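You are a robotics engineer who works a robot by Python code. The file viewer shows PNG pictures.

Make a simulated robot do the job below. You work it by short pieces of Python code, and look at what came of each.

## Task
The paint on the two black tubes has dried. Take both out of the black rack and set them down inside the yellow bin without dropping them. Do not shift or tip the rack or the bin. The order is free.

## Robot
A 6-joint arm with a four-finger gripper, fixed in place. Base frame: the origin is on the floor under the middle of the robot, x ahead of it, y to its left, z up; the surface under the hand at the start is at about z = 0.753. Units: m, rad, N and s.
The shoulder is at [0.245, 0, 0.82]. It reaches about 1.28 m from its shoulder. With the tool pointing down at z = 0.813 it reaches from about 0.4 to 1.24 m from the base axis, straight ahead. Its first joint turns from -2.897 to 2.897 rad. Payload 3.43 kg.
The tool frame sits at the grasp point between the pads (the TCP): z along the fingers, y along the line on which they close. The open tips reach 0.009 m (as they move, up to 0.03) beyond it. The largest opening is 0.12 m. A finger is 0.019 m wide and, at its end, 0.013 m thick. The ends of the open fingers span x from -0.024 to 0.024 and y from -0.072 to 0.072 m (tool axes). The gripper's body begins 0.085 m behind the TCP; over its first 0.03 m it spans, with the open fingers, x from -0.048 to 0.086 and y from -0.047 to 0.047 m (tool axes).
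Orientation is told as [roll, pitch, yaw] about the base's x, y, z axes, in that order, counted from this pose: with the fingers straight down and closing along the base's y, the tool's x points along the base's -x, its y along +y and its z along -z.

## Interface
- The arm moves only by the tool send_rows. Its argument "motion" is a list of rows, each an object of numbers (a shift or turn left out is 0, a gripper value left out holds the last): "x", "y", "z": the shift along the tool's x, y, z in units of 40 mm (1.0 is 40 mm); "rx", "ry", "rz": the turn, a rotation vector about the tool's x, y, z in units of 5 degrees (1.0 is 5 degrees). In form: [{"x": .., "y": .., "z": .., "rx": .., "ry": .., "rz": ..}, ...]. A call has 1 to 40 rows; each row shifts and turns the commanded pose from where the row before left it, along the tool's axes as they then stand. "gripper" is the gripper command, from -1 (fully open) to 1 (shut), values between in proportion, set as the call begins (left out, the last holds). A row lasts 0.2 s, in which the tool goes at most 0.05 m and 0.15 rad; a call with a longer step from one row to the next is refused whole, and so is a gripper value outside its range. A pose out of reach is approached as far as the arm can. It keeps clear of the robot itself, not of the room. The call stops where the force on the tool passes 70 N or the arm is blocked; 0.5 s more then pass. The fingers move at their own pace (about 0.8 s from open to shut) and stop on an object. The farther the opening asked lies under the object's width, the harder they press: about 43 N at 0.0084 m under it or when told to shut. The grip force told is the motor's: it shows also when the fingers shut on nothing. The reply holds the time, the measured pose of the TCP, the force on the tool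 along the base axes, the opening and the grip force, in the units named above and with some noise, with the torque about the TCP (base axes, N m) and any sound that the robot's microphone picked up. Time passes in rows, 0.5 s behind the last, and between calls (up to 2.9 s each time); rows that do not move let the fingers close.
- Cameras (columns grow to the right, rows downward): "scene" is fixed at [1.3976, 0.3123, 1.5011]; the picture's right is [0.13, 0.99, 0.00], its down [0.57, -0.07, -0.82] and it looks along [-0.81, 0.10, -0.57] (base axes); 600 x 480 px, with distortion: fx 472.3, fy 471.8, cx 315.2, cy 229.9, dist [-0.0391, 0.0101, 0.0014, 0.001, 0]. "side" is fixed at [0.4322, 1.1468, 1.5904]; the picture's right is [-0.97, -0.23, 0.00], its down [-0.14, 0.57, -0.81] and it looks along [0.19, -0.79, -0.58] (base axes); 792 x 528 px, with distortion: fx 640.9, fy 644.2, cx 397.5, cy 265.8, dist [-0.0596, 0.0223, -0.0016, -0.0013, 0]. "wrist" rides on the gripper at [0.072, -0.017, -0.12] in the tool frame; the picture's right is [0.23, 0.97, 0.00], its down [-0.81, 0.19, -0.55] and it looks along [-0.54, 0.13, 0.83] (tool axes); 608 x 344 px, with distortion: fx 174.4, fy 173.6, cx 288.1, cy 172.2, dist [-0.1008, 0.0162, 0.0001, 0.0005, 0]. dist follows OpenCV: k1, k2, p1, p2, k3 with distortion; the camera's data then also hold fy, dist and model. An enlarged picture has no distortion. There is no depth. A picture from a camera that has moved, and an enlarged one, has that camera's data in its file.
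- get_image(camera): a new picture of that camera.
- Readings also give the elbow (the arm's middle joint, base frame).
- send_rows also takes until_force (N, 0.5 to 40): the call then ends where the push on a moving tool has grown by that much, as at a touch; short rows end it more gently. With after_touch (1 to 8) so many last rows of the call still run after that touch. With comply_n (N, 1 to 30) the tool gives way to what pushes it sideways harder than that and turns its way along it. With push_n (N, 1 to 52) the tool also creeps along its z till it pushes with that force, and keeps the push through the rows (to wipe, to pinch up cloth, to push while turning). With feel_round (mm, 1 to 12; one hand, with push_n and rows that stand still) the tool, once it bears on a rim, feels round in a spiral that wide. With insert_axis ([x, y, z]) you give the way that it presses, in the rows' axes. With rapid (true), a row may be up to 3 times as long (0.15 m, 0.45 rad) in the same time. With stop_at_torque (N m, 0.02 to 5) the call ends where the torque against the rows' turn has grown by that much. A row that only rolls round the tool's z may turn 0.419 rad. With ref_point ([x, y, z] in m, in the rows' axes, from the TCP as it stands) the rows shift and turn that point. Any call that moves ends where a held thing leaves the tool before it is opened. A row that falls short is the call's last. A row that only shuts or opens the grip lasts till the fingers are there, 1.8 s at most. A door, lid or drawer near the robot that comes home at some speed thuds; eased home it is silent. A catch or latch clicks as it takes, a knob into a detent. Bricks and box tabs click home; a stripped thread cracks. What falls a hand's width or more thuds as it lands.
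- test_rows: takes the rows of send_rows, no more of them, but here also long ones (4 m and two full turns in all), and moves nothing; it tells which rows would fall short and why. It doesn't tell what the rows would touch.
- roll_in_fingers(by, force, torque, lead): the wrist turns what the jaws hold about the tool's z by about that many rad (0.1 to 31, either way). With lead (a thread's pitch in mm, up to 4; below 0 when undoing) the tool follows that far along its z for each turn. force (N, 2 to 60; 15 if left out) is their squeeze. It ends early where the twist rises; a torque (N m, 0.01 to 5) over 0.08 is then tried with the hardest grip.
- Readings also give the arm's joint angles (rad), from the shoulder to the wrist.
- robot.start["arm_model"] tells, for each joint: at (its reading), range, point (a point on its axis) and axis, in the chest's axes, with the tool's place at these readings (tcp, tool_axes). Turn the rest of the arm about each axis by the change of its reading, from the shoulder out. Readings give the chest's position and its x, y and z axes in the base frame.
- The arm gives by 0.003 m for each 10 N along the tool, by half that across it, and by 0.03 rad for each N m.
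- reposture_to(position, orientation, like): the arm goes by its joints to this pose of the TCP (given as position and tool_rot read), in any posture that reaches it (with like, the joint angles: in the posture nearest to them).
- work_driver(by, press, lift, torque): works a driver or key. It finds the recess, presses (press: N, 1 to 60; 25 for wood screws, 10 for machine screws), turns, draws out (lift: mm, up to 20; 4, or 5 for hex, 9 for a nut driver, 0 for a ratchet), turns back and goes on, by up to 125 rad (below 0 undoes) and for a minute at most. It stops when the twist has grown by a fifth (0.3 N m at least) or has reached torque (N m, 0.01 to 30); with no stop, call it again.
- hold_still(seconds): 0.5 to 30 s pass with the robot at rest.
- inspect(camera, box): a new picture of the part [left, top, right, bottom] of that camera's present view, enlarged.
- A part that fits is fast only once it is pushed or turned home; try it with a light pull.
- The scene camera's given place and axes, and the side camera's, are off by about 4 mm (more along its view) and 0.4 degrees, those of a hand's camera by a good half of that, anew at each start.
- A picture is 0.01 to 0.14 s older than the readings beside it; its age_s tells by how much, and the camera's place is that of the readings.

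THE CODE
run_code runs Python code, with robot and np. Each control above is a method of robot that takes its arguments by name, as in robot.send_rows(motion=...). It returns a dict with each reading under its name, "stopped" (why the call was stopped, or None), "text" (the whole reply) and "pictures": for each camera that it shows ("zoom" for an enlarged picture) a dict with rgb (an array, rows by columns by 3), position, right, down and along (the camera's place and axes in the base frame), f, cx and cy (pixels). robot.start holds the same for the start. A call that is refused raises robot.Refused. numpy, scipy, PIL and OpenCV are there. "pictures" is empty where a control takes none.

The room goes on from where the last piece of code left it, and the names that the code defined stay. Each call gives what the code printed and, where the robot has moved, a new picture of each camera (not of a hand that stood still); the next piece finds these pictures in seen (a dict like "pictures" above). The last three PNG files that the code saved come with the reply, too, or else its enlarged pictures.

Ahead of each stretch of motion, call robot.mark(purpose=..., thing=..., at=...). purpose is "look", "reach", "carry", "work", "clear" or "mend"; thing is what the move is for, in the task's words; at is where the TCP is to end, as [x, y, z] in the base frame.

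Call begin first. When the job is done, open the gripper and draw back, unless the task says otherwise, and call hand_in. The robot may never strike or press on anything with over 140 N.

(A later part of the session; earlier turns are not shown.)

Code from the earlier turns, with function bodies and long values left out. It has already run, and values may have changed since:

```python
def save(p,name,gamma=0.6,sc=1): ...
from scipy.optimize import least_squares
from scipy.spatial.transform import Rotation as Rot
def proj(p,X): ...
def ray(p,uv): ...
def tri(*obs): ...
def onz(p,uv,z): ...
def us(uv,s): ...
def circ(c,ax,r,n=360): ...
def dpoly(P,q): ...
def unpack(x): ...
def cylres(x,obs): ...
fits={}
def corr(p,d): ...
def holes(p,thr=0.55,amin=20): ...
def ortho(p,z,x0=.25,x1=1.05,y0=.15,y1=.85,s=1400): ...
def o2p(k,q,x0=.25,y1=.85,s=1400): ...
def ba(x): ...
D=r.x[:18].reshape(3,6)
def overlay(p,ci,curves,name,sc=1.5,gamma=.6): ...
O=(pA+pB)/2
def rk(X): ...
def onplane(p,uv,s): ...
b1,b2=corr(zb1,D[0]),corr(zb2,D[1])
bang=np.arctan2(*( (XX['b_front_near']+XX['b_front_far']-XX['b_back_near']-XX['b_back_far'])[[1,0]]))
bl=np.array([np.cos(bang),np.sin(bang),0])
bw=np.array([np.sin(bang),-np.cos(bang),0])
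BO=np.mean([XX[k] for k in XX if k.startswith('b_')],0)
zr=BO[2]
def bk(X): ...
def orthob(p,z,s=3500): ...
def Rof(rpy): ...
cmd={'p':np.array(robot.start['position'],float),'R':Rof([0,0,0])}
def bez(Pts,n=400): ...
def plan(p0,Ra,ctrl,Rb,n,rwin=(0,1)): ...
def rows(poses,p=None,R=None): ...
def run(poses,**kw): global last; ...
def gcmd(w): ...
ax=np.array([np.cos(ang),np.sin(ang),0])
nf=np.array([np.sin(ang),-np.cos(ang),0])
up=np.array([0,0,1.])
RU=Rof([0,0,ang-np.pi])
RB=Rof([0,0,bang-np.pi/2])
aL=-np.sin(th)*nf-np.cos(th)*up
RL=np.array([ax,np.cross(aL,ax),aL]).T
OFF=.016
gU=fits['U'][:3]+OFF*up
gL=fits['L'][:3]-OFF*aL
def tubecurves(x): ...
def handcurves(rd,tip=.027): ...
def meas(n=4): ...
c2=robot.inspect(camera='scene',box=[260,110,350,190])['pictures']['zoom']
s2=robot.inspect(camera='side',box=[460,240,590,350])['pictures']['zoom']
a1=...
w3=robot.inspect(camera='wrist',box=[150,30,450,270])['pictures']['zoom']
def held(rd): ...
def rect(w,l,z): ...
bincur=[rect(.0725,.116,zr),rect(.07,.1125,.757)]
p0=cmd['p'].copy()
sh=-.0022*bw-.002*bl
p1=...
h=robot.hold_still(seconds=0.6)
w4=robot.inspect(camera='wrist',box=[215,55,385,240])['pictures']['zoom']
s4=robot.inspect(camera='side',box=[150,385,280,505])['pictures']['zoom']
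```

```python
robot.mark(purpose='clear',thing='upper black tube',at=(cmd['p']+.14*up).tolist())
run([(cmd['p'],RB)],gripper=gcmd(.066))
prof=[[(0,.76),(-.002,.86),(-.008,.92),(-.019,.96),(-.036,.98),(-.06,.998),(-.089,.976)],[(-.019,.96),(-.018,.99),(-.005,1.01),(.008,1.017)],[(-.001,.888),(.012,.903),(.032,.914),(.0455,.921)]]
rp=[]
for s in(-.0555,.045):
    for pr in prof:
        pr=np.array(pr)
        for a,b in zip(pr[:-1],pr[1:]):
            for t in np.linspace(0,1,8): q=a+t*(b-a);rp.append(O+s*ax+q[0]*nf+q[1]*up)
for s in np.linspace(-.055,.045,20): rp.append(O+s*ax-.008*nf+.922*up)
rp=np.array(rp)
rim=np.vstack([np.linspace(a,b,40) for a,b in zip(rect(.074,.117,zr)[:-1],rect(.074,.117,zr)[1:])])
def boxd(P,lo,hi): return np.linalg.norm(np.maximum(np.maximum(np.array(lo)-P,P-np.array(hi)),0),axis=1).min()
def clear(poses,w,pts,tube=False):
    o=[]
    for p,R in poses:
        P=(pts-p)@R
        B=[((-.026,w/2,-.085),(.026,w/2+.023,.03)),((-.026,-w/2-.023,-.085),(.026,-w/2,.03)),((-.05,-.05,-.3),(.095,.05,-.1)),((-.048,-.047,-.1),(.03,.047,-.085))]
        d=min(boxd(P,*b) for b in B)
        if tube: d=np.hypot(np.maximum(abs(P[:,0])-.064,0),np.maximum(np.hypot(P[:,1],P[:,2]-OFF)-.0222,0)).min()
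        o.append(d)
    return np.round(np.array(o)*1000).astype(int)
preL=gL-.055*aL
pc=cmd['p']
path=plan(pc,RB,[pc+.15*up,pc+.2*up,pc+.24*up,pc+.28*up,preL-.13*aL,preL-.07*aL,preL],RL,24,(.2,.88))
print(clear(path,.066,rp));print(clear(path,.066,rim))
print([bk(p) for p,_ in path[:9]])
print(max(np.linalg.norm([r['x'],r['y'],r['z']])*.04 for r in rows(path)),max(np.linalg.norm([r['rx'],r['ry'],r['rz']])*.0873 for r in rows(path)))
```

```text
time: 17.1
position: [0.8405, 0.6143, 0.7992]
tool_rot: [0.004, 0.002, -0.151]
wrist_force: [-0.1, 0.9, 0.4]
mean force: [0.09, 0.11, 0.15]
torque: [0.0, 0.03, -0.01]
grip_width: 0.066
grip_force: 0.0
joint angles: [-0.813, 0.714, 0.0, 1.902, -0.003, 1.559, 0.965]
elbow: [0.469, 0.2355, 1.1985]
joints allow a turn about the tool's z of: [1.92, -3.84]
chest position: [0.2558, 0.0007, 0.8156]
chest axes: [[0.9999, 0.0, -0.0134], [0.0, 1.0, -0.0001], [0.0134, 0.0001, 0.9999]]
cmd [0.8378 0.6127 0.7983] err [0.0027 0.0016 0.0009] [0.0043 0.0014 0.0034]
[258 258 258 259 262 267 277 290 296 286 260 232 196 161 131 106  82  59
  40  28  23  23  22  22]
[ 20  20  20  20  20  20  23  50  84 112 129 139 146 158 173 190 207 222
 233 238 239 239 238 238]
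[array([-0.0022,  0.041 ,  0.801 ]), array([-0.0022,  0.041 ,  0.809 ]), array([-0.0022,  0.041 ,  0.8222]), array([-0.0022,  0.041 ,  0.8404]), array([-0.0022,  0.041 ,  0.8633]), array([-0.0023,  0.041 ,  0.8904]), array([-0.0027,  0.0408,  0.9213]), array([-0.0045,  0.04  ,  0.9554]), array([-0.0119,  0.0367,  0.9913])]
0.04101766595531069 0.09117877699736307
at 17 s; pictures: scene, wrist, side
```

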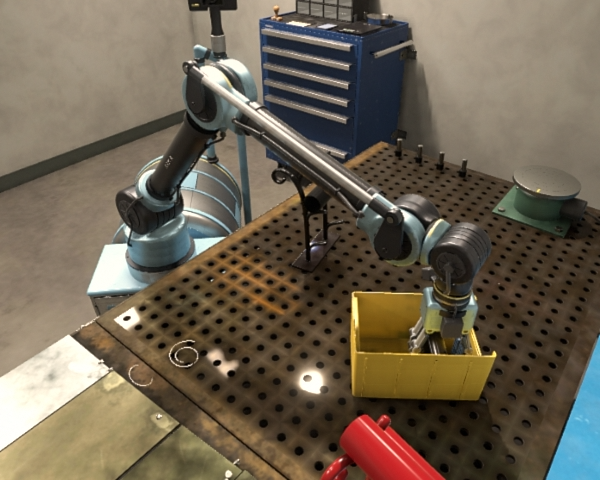

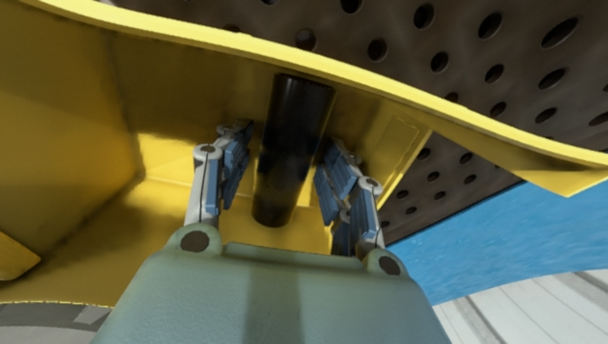

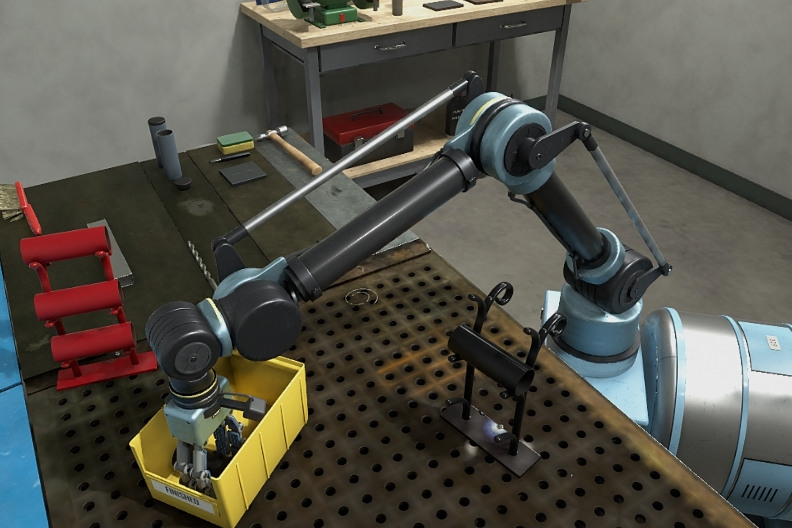

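```python
run(plan(pc,RB,[pc+.14*up],RB,7))
pc=cmd['p']
path=plan(pc,RB,[pc+np.array([-.04,-.015,.08]),preL-.14*aL,preL-.07*aL,preL],RL,17,(.0,.85))
print(clear(path,.066,rp));print(clear(path,.066,rim))
assert clear(path,.066,rp).min()>=20 and clear(path,.066,rim).min()>=20
robot.mark(purpose='reach',thing='lower black tube',at=gL.tolist())
run(path)
w5=robot.inspect(camera='wrist',box=[170,60,430,260])['pictures']['zoom']
c5=robot.inspect(camera='scene',box=[270,125,380,220])['pictures']['zoom']
s5=robot.inspect(camera='side',box=[420,270,580,410])['pictures']['zoom']
cu=tubecurves(fits['L'])+handcurves(last,.028)
overlay(w5,2,cu,'a.png',2);overlay(c5,1,cu,'b.png',2);overlay(s5,0,cu,'c.png',1.5)
```

```text
time: 19.0
position: [0.8378, 0.6123, 0.9378]
tool_rot: [0.004, 0.0, -0.151]
wrist_force: [0.1, 0.6, -0.3]
torque: [0.0, -0.01, 0.01]
grip_width: 0.066
grip_force: 0.0
joint angles: [-0.813, 0.644, 0.0, 1.63, -0.003, 1.559, 0.965]
elbow: [0.452, 0.2185, 1.2183]
joints allow a turn about the tool's z of: [1.92, -3.84]
chest position: [0.2558, 0.0007, 0.8156]
chest axes: [[0.9999, 0.0, -0.0134], [0.0, 1.0, -0.0001], [0.0134, 0.0001, 0.9999]]
cmd [0.8378 0.6127 0.9383] err [ 0.     -0.0004 -0.0005] [ 0.004  -0.0006  0.0034]
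[283 282 277 265 246 219 193 167 133 106  83  59  39  26  23  22  22]
[ 38  48  60  70  84  98 112 132 156 182 207 227 238 240 239 238 238]
time: 22.9
position: [0.4728, 0.4785, 1.002]
tool_rot: [-0.44, 0.007, -0.586]
wrist_force: [0.0, -0.1, -0.1]
torque: [0.03, -0.02, -0.02]
grip_width: 0.066
grip_force: 0.1
joint angles: [-1.122, 0.185, 0.0, 1.756, 0.059, 2.0, 1.723]
elbow: [0.2872, 0.0852, 1.3081]
joints allow a turn about the tool's z of: [0.0, 0.0]
chest position: [0.2557, 0.0007, 0.8156]
chest axes: [[0.9999, 0.0, -0.0133], [0.0, 1.0, -0.0001], [0.0133, 0.0001, 0.9999]]
cmd [0.4752 0.4773 1.0022] err [-0.0024  0.0012 -0.0002] [ 0.0299 -0.0114 -0.0015]
at 23 s; pictures: scene, wrist, side, a.png, b.png, c.png
```

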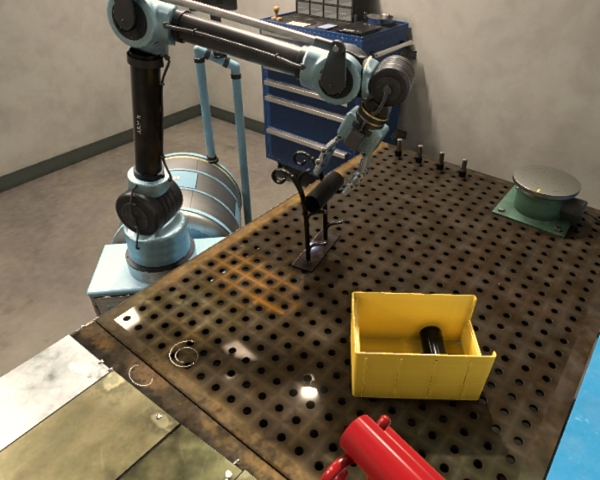

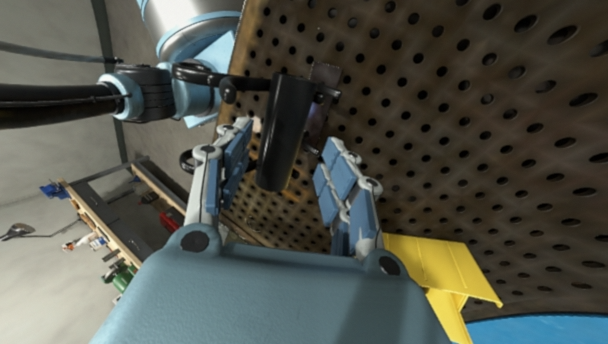

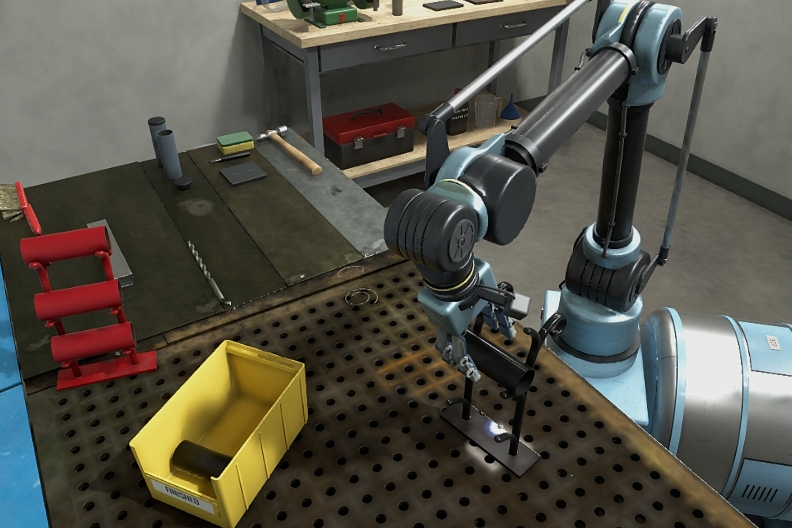

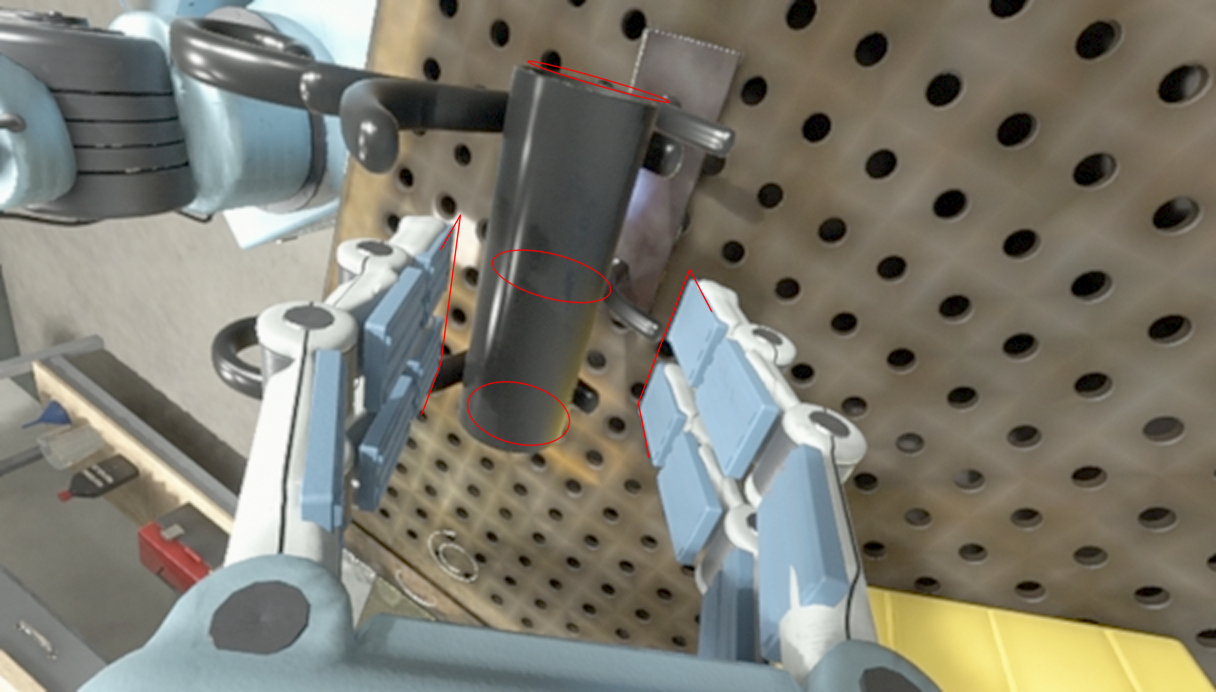

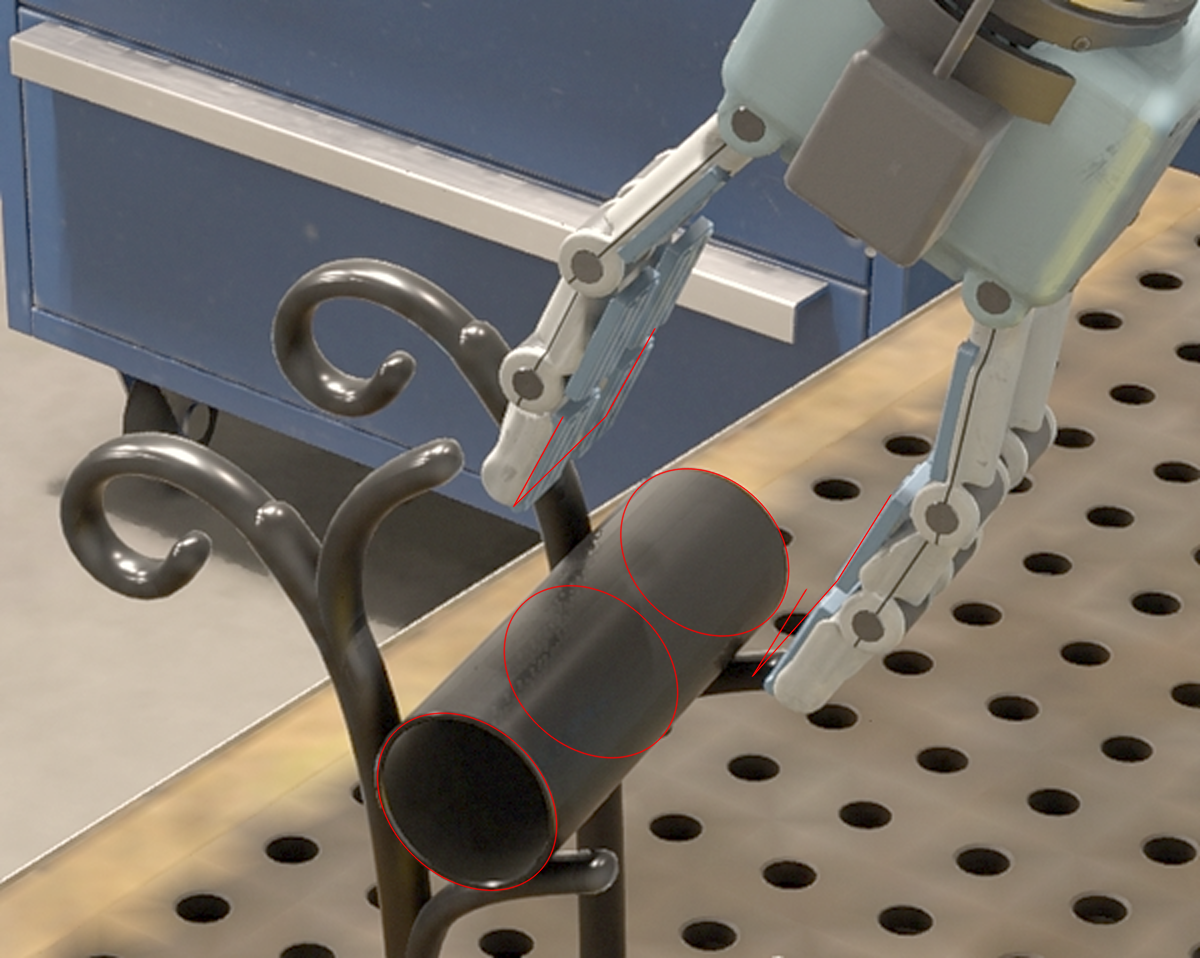

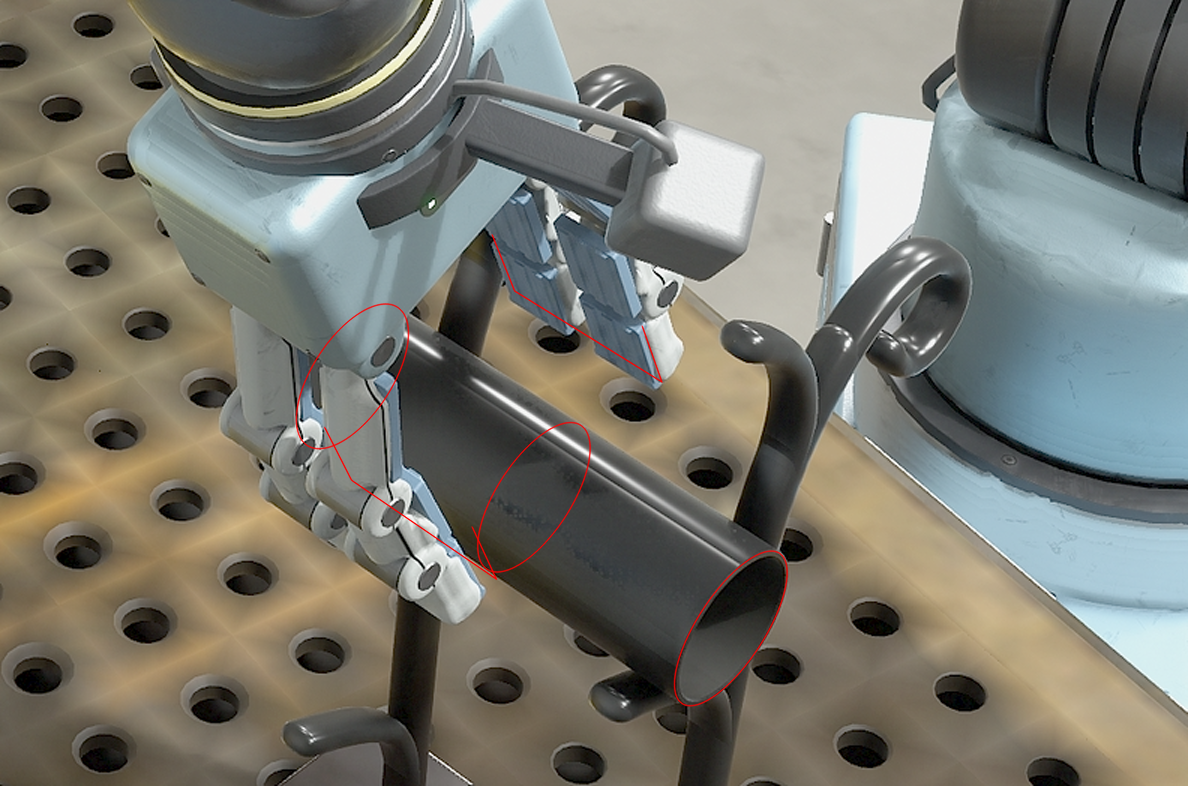

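```python
def handfit(ob,p0,R):
    # ob: (cam, uv, sx, sy, kind)
    def f(x):
        Q=Rot.from_rotvec(x[3:6]).as_matrix()@R;o=[]
        for p,uv,sx,sy,k in ob:
            m=[(sx*x[6],sy*.031,-.089),(sx*x[7],sy*x[8],x[9]),(sx*x[7],sy*(x[8]-.0008),x[9]+.034)][k]
            X=x[:3]+Q@m
            o+=list((proj(p,X)[0]-uv)/p['f']*((X-p['position'])@p['along'])/.0005)
        return np.r_[o,x[3:6]/.004,(x[6]-.026)/.002,(x[7]-.025)/.002]
    r=least_squares(f,np.r_[p0,0,0,0,.026,.025,.048,-.038]);print(r.x,np.sqrt(np.mean(r.fun**2)))
    return r.x[:3],Rot.from_rotvec(r.x[3:6]).as_matrix()@R
def mk(c,s,C_,S_): return [(corr(c,D[1]),us(u,2),-1,sy,k) for u,sy,k in C_]+[(corr(s,D[0]),us(u,1.5),1,sy,k) for u,sy,k in S_]
h2=handfit(mk(c2,s2,[((291,311),-1,1),((773,415),1,1),((303,480),-1,2),((767,586),1,2),((371,66),-1,0),((683,127),1,0)],[((587,122),1,0),((492,390),1,1),((478,530),1,2),((782,320),-1,2),((810,178),-1,1)]),gU,RU)
print('upper tube in tool',(fits['U'][:3]-h2[0])@h2[1])
h5=handfit(mk(c5,s5,[((586,266),-1,1),((938,517),1,1),((526,383),-1,2),((867,625),1,2),((748,125),-1,0),((993,297),1,0)],[((384,351),1,0),((391,513),1,1),((428,577),1,2),((667,291),-1,2)]),preL,Rof(last['tool_rot']))
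print('lower tube in tool',(fits['L'][:3]-h5[0])@h5[1],h5[0]-cmd['p'])
```

```text
[ 0.4337  0.4076  1.0327  0.0008  0.0001  0.0004  0.0253  0.0257  0.0497
 -0.0381] 0.35760278126278755
upper tube in tool [ 0.0008 -0.0012  0.0139]
[ 0.474   0.4804  1.     -0.0039 -0.0006 -0.0023  0.0245  0.0243  0.0471
 -0.0366] 0.6798246616604995
lower tube in tool [-0.0032 -0.0046  0.0698] [-0.0013  0.0031 -0.0022]
at 23 s; pictures: none, as the robot has not moved
```

```python
th=np.radians(23);aL=-np.sin(th)*nf-np.cos(th)*up
RL=np.array([ax,np.cross(aL,ax),aL]).T
offs=np.array([-.0003,.0022,-.002])
gL=fits['L'][:3]-.015*aL-offs
path=plan(cmd['p'],cmd['R'],[gL-.03*aL,gL],RL,5,(0,.6))
print(clear([(p+offs,R) for p,R in path],.066,rp),clear([(gL+offs,RL)],.044,rp))
robot.mark(purpose='reach',thing='lower black tube',at=gL.tolist())
run(path)
w6=robot.inspect(camera='wrist',box=[170,60,430,260])['pictures']['zoom']
c6=robot.inspect(camera='scene',box=[280,135,380,220])['pictures']['zoom']
s6=robot.inspect(camera='side',box=[420,280,580,420])['pictures']['zoom']
cu=tubecurves(fits['L'])+handcurves(last,.028)
overlay(w6,2,cu,'a.png',2);overlay(c6,1,cu,'b.png',2);overlay(s6,0,cu,'c.png',1.5)
```

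```text
[21 22 22 22 19] [12]
time: 24.3
position: [0.4593, 0.4544, 0.9541]
tool_rot: [-0.396, -0.003, -0.586]
wrist_force: [0.1, -0.7, 0.5]
torque: [0.0, -0.01, 0.0]
grip_width: 0.066
grip_force: 0.0
joint angles: [-1.131, 0.134, 0.0, 1.866, 0.045, 1.958, 1.73]
elbow: [0.271, 0.0598, 1.3109]
joints allow a turn about the tool's z of: [1.222, -4.712]
chest position: [0.2558, 0.0007, 0.8157]
chest axes: [[0.9999, 0.0, -0.0133], [0.0, 1.0, -0.0001], [0.0133, 0.0001, 0.9999]]
cmd [0.461  0.4531 0.9548] err [-0.0017  0.0013 -0.0007] [ 0.0029 -0.0055 -0.0014]
at 24 s; pictures: scene, wrist, side, a.png, b.png, c.png
```

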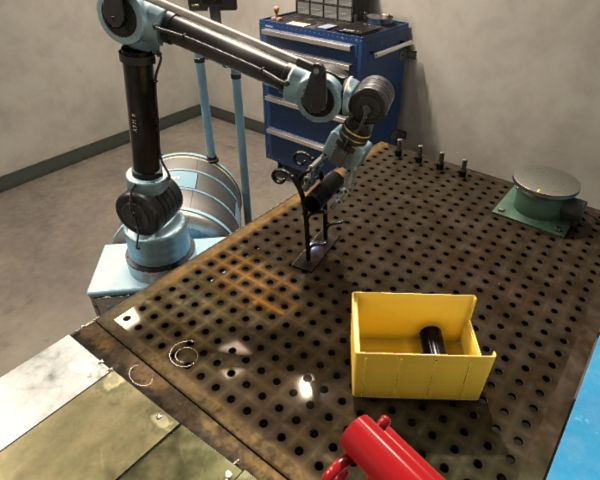

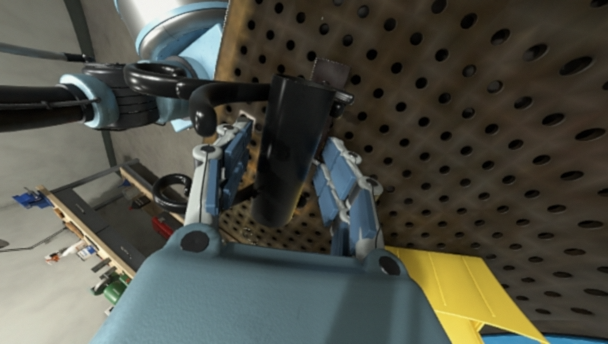

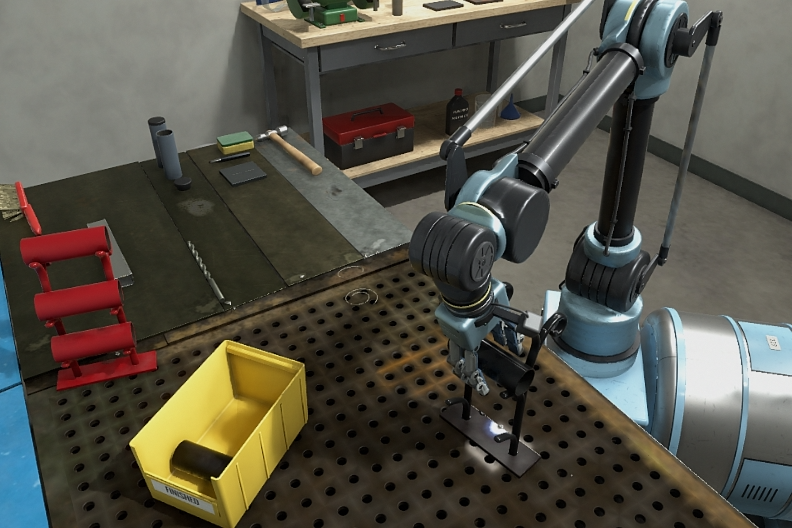

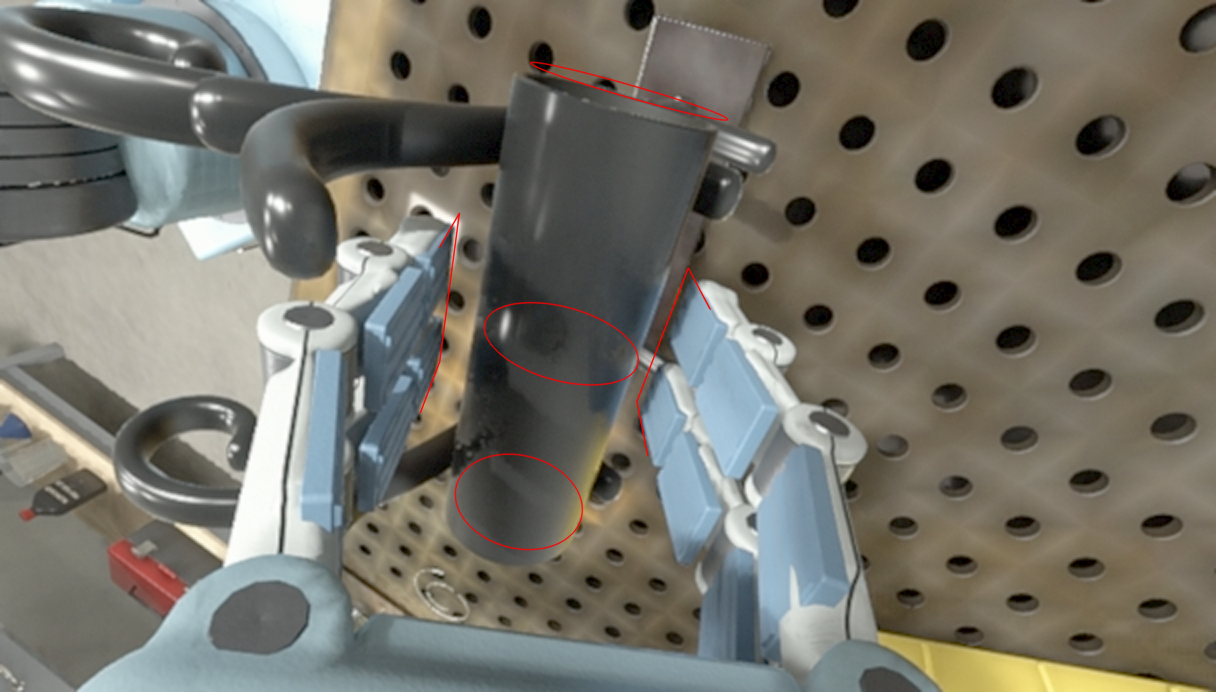

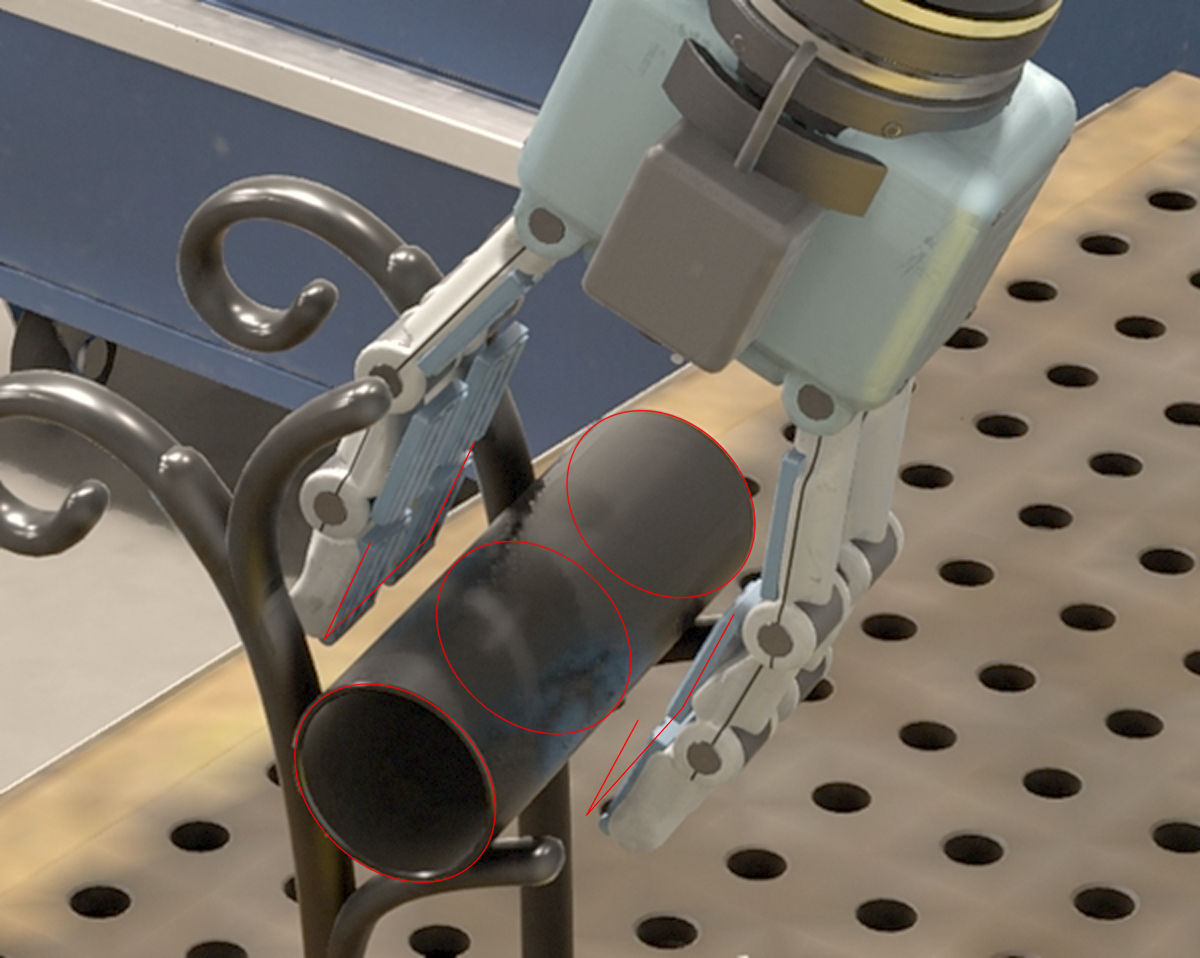

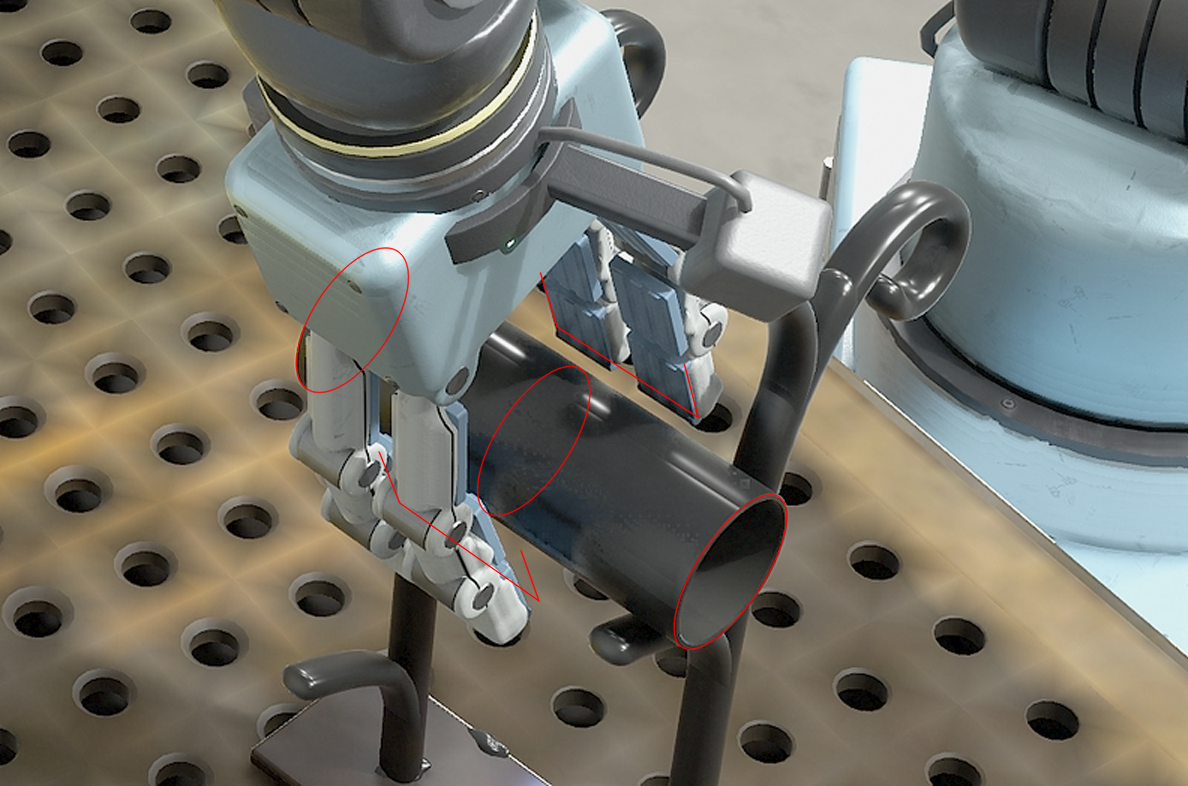

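```python
run([(cmd['p'],cmd['R'])],gripper=gcmd(.033))
pc=cmd['p']
a2=a1-.086*bl+sh+.002*bl
e=np.sin(np.radians(33))*nf+np.cos(np.radians(33))*up
path=plan(pc,RL,[pc+.06*e,pc+.1*e+.02*nf,pc+.12*e+.08*nf,a2+.16*up,a2],RB,22,(.15,.85))
print(clear([(p+offs,R) for p,R in path],.044,rp));print(clear([(p+offs,R) for p,R in path],.044,rp,True));print(clear(path,.044,rim,True))
print(max(np.linalg.norm([r['x'],r['y'],r['z']])*.04 for r in rows(path)),max(np.linalg.norm([r['rx'],r['ry'],r['rz']])*.0873 for r in rows(path)))
```

```text
time: 24.8
position: [0.4609, 0.4551, 0.9541]
tool_rot: [-0.398, -0.002, -0.588]
wrist_force: [-0.8, -1.9, 1.2]
mean force: [-0.51, -0.72, 1.07]
torque: [-0.03, 0.02, 0.0]
grip_width: 0.0444
grip_force: 43.4
joint angles: [-1.129, 0.134, 0.0, 1.866, 0.047, 1.96, 1.728]
elbow: [0.271, 0.0598, 1.3109]
joints allow a turn about the tool's z of: [1.222, -4.712]
chest position: [0.2557, 0.0006, 0.8157]
chest axes: [[0.9999, 0.0, -0.0132], [0.0, 1.0, 0.0], [0.0132, 0.0, 0.9999]]
cmd [0.461  0.4531 0.9548] err [-0.0001  0.002  -0.0007] [ 0.0017 -0.0036 -0.0034]
[ 14  21  22  23  28  32  45  69  92 113 138 168 191 212 221 231 239 243
 244 244 243 242]
[  7  10  15  25  38  49  68  91 116 135 150 165 182 200 217 232 243 249
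 252 254 254 254]
[229 228 226 223 219 213 202 187 170 153 138 129 123 116 105  90  72  55
  39  28  21  19]
0.0342030791357427 0.08819542292723546
at 25 s; pictures: scene, wrist, side
```

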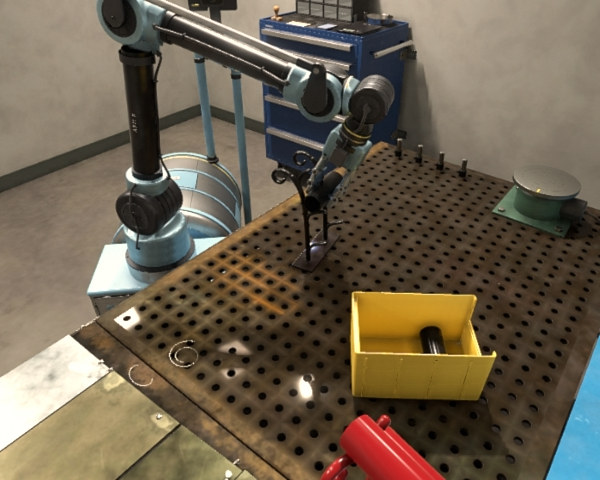

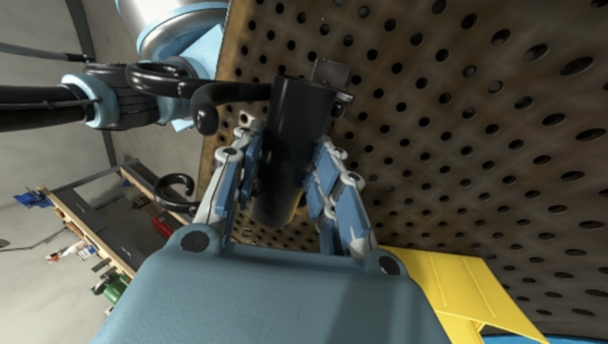

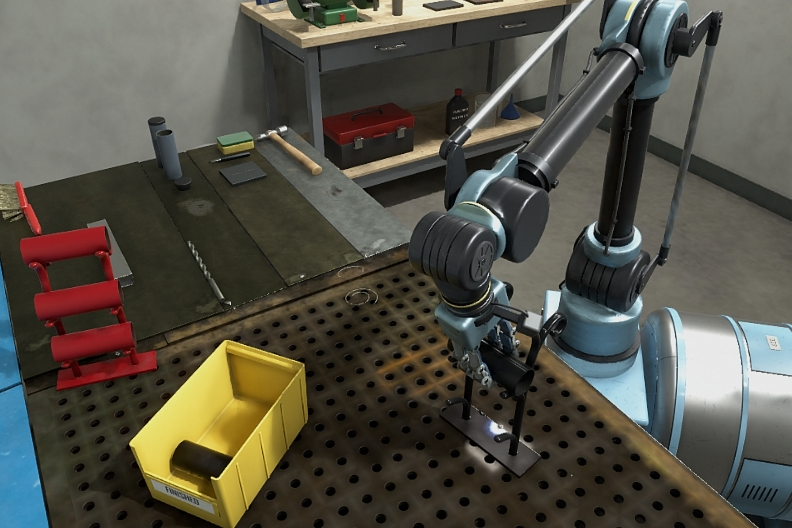

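```python
robot.mark(purpose='carry',thing='lower black tube',at=[float(a2[0]),float(a2[1]),.798])
run(path)
w7=robot.inspect(camera='wrist',box=[150,30,450,270])['pictures']['zoom']
c7=robot.inspect(camera='scene',box=[330,230,510,400])['pictures']['zoom']
s7=robot.inspect(camera='side',box=[100,320,330,520])['pictures']['zoom']
cu=held(last)+bincur+[circ(BO+.045*bl+s*.0641*bw+.7825*up,bw,.0222) for s in(-1,1)]
overlay(w7,2,cu,'a.png',2,.8);overlay(c7,1,cu,'b.png',2,.7);overlay(s7,0,cu,'c.png',1.5,.7)
```

```text
time: 29.7
position: [0.8251, 0.532, 0.9349]
tool_rot: [-0.001, -0.003, -0.156]
wrist_force: [-0.1, -0.5, -2.1]
torque: [-0.02, 0.01, 0.03]
grip_width: 0.0444
grip_force: 43.1
joint angles: [-0.757, 0.497, 0.0, 1.726, -0.012, 1.559, 0.913]
elbow: [0.4188, 0.1645, 1.2602]
joints allow a turn about the tool's z of: [2.094, -3.84]
chest position: [0.2559, 0.0007, 0.8156]
chest axes: [[0.9999, 0.0, -0.0134], [0.0, 1.0, -0.0001], [0.0134, 0.0001, 0.9999]]
cmd [0.8249 0.5296 0.9352] err [ 0.0002  0.0024 -0.0003] [-0.0015 -0.0028 -0.0016]
at 30 s; pictures: scene, wrist, side, a.png, b.png, c.png
```

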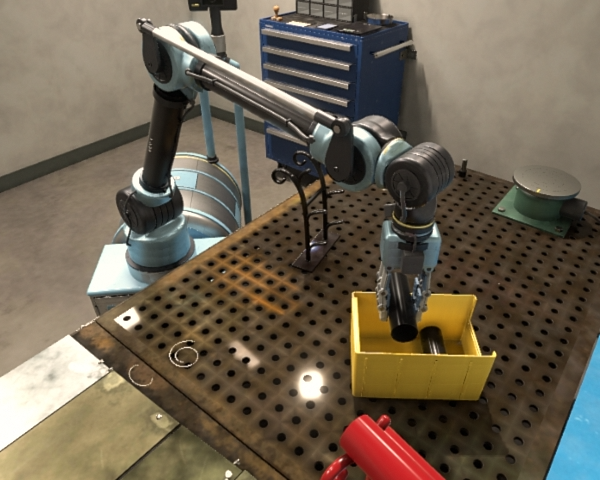

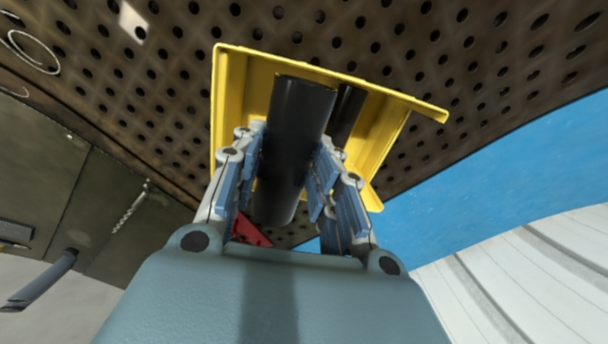

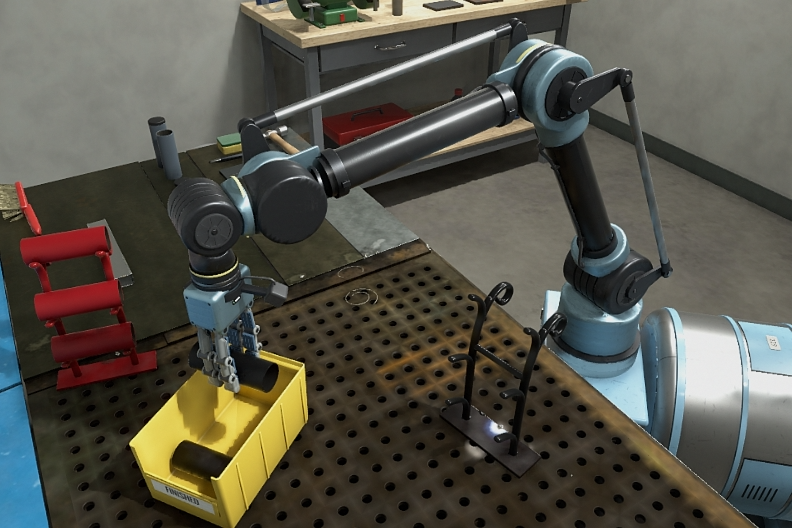

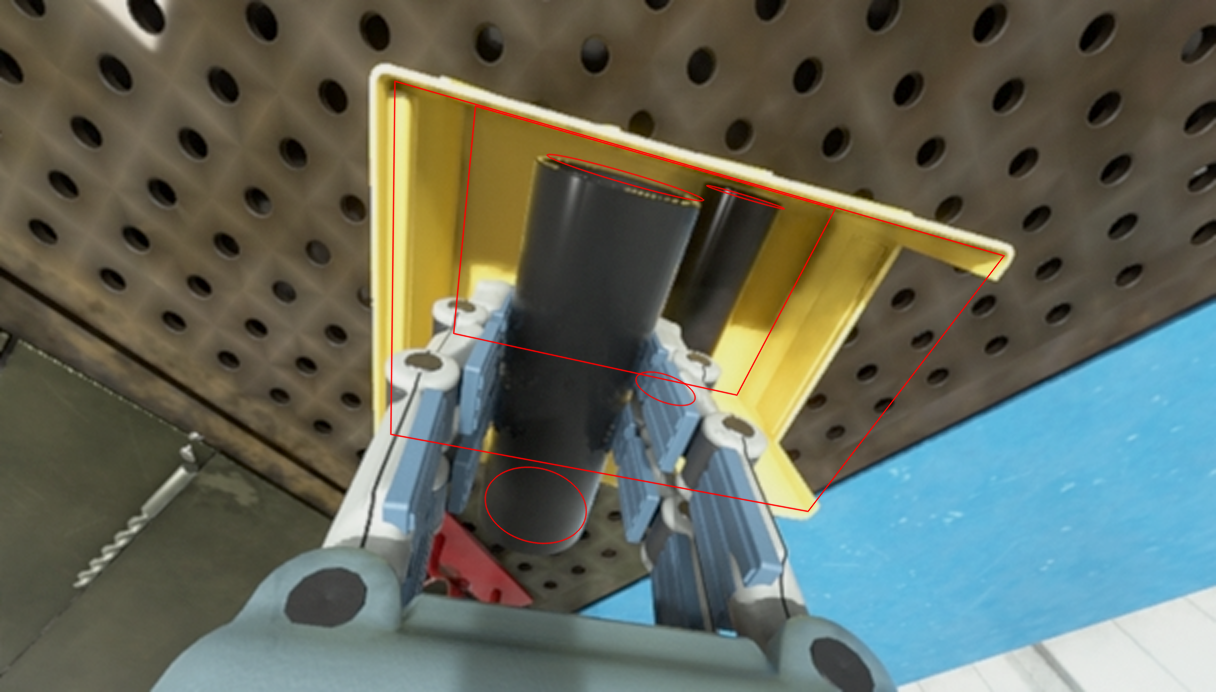

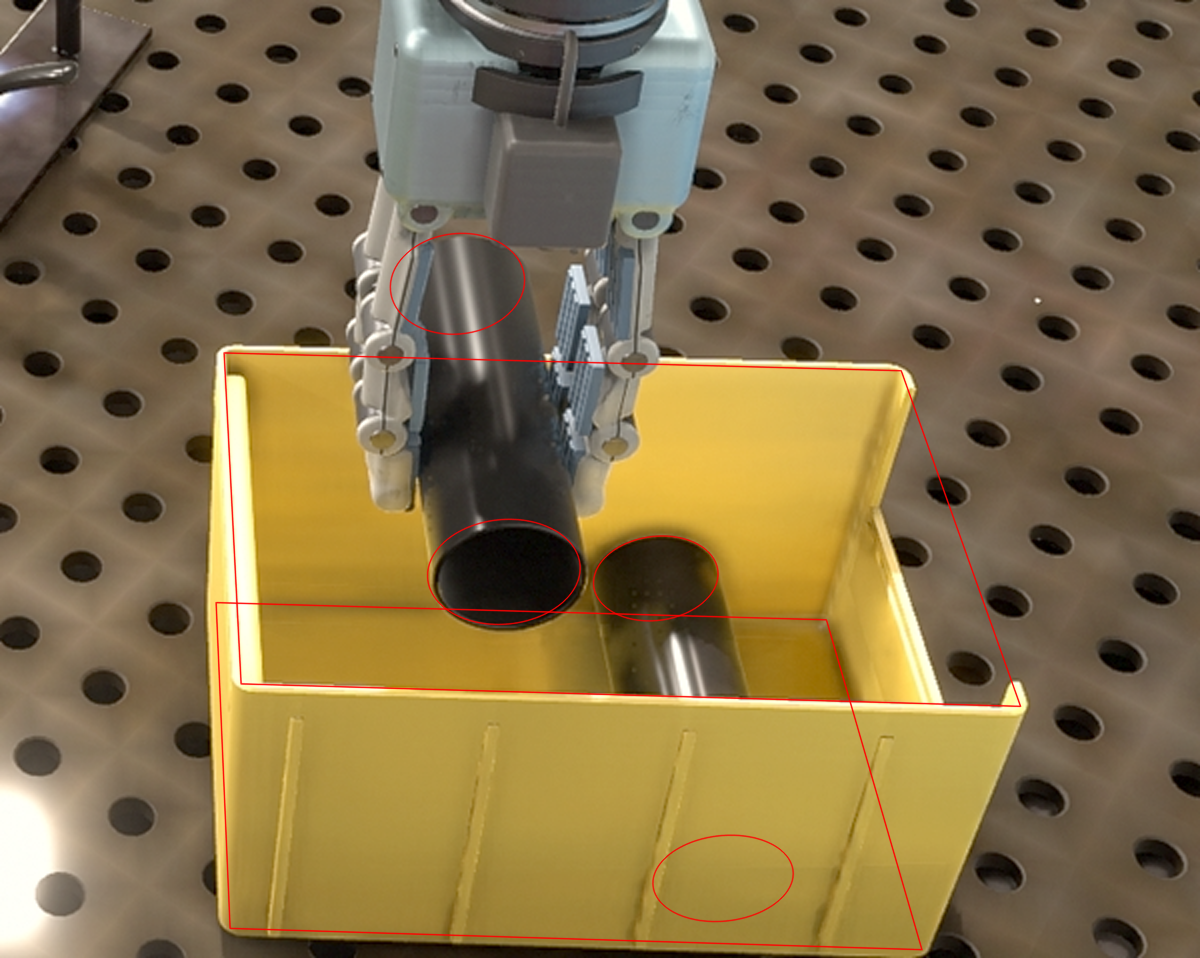

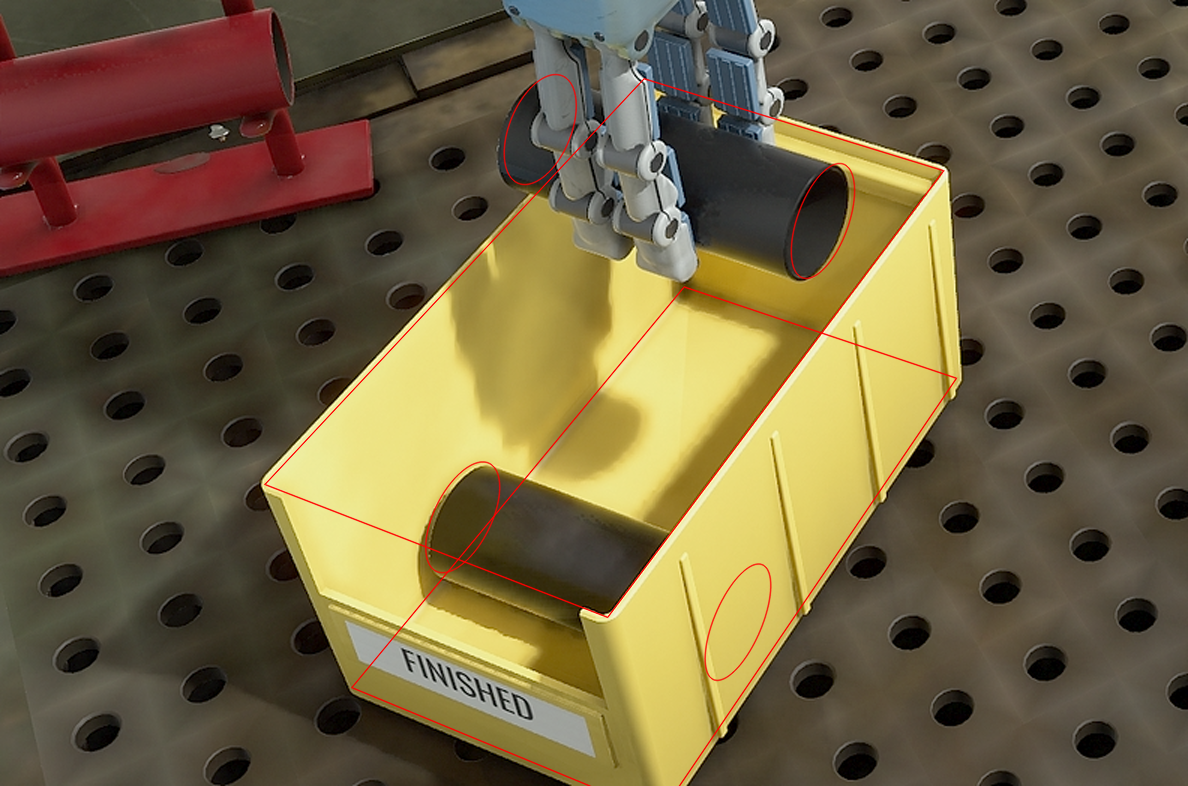

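```python
o=[(corr(s7,D[0]),1.5,[(498,155),(504,120),(520,94),(505,181)],[(836,166),(849,182),(843,222),(822,263),(798,279),(785,262),(790,222),(812,182)],[]),
(corr(c7,D[1]),2,[(433,580),(452,542),(510,524),(565,538),(586,572),(565,610),(505,630),(452,615)],[(500,243),(522,266)],[(535,325),(577,510),(425,510)])]
x=np.r_[np.array(last['position'])+[0.002,.001,-OFF],bang+np.pi/2,.128,.0222,0]
rr=least_squares(cylres,x,args=(o,),x_scale=[.01,.01,.01,.1,.01,.01,.1])
tb=bk(rr.x[:3]);print(rr.x,np.sqrt(np.mean(rr.fun**2)),tb)
assert abs(tb[0])<.003 and abs(tb[2]-.919)<.003
p0=cmd['p'].copy();s_=-tb[0]*bw;dz=tb[2]-.7825-.005
run(plan(p0,cmd['R'],[p0+s_-.02*up,p0+s_-.06*up,p0+s_-dz*up],RB,9))
if last['stopped'] is None and np.linalg.norm(np.array(last['wrist_force'])-[0,0,-2.3])<2.5:
    p1=cmd['p'].copy()
    run([(p1-.001*i*up,RB) for i in range(1,11)],until_force=4)
```

```text
[ 0.8272  0.5331  0.9186  2.989   0.1283  0.0222 -0.0082] 0.41296767914347277 [-0.0005 -0.0393  0.9186]
time: 31.9
position: [0.8248, 0.5307, 0.8028]
tool_rot: [-0.001, -0.003, -0.156]
wrist_force: [-0.4, 1.0, -2.8]
torque: [-0.04, 0.0, -0.01]
grip_width: 0.0444
grip_force: 42.8
joint angles: [-0.754, 0.578, 0.0, 1.99, -0.012, 1.559, 0.911]
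elbow: [0.445, 0.1854, 1.2346]
joints allow a turn about the tool's z of: [2.094, -3.84]
chest position: [0.2559, 0.0007, 0.8156]
chest axes: [[0.9999, 0.0, -0.0135], [0.0, 1.0, -0.0001], [0.0135, 0.0001, 0.9999]]
cmd [0.8253 0.5296 0.8041] err [-0.0005  0.0011 -0.0013] [-0.0015 -0.0028 -0.0016]
time: 33.7
position: [0.8245, 0.5318, 0.7995]
tool_rot: [-0.001, -0.003, -0.154]
wrist_force: [0.4, 0.0, -1.4]
torque: [0.02, 0.02, 0.0]
grip_width: 0.0444
grip_force: 42.5
joint angles: [-0.756, 0.581, 0.0, 1.997, -0.012, 1.56, 0.911]
elbow: [0.4439, 0.1872, 1.2366]
joints allow a turn about the tool's z of: [2.094, -3.84]
chest position: [0.2559, 0.0007, 0.8156]
chest axes: [[0.9999, 0.0, -0.0134], [0.0, 1.0, -0.0001], [0.0134, 0.0001, 0.9999]]
stopped in row 7: the force on the tool changed by as much as was asked; the commanded pose now lies on the row's line, as far along as the tool got
cmd [0.8253 0.5296 0.7941] err [-0.0008  0.0022  0.0054] [-0.0014 -0.0028  0.0004]
at 34 s; pictures: scene, wrist, side
```

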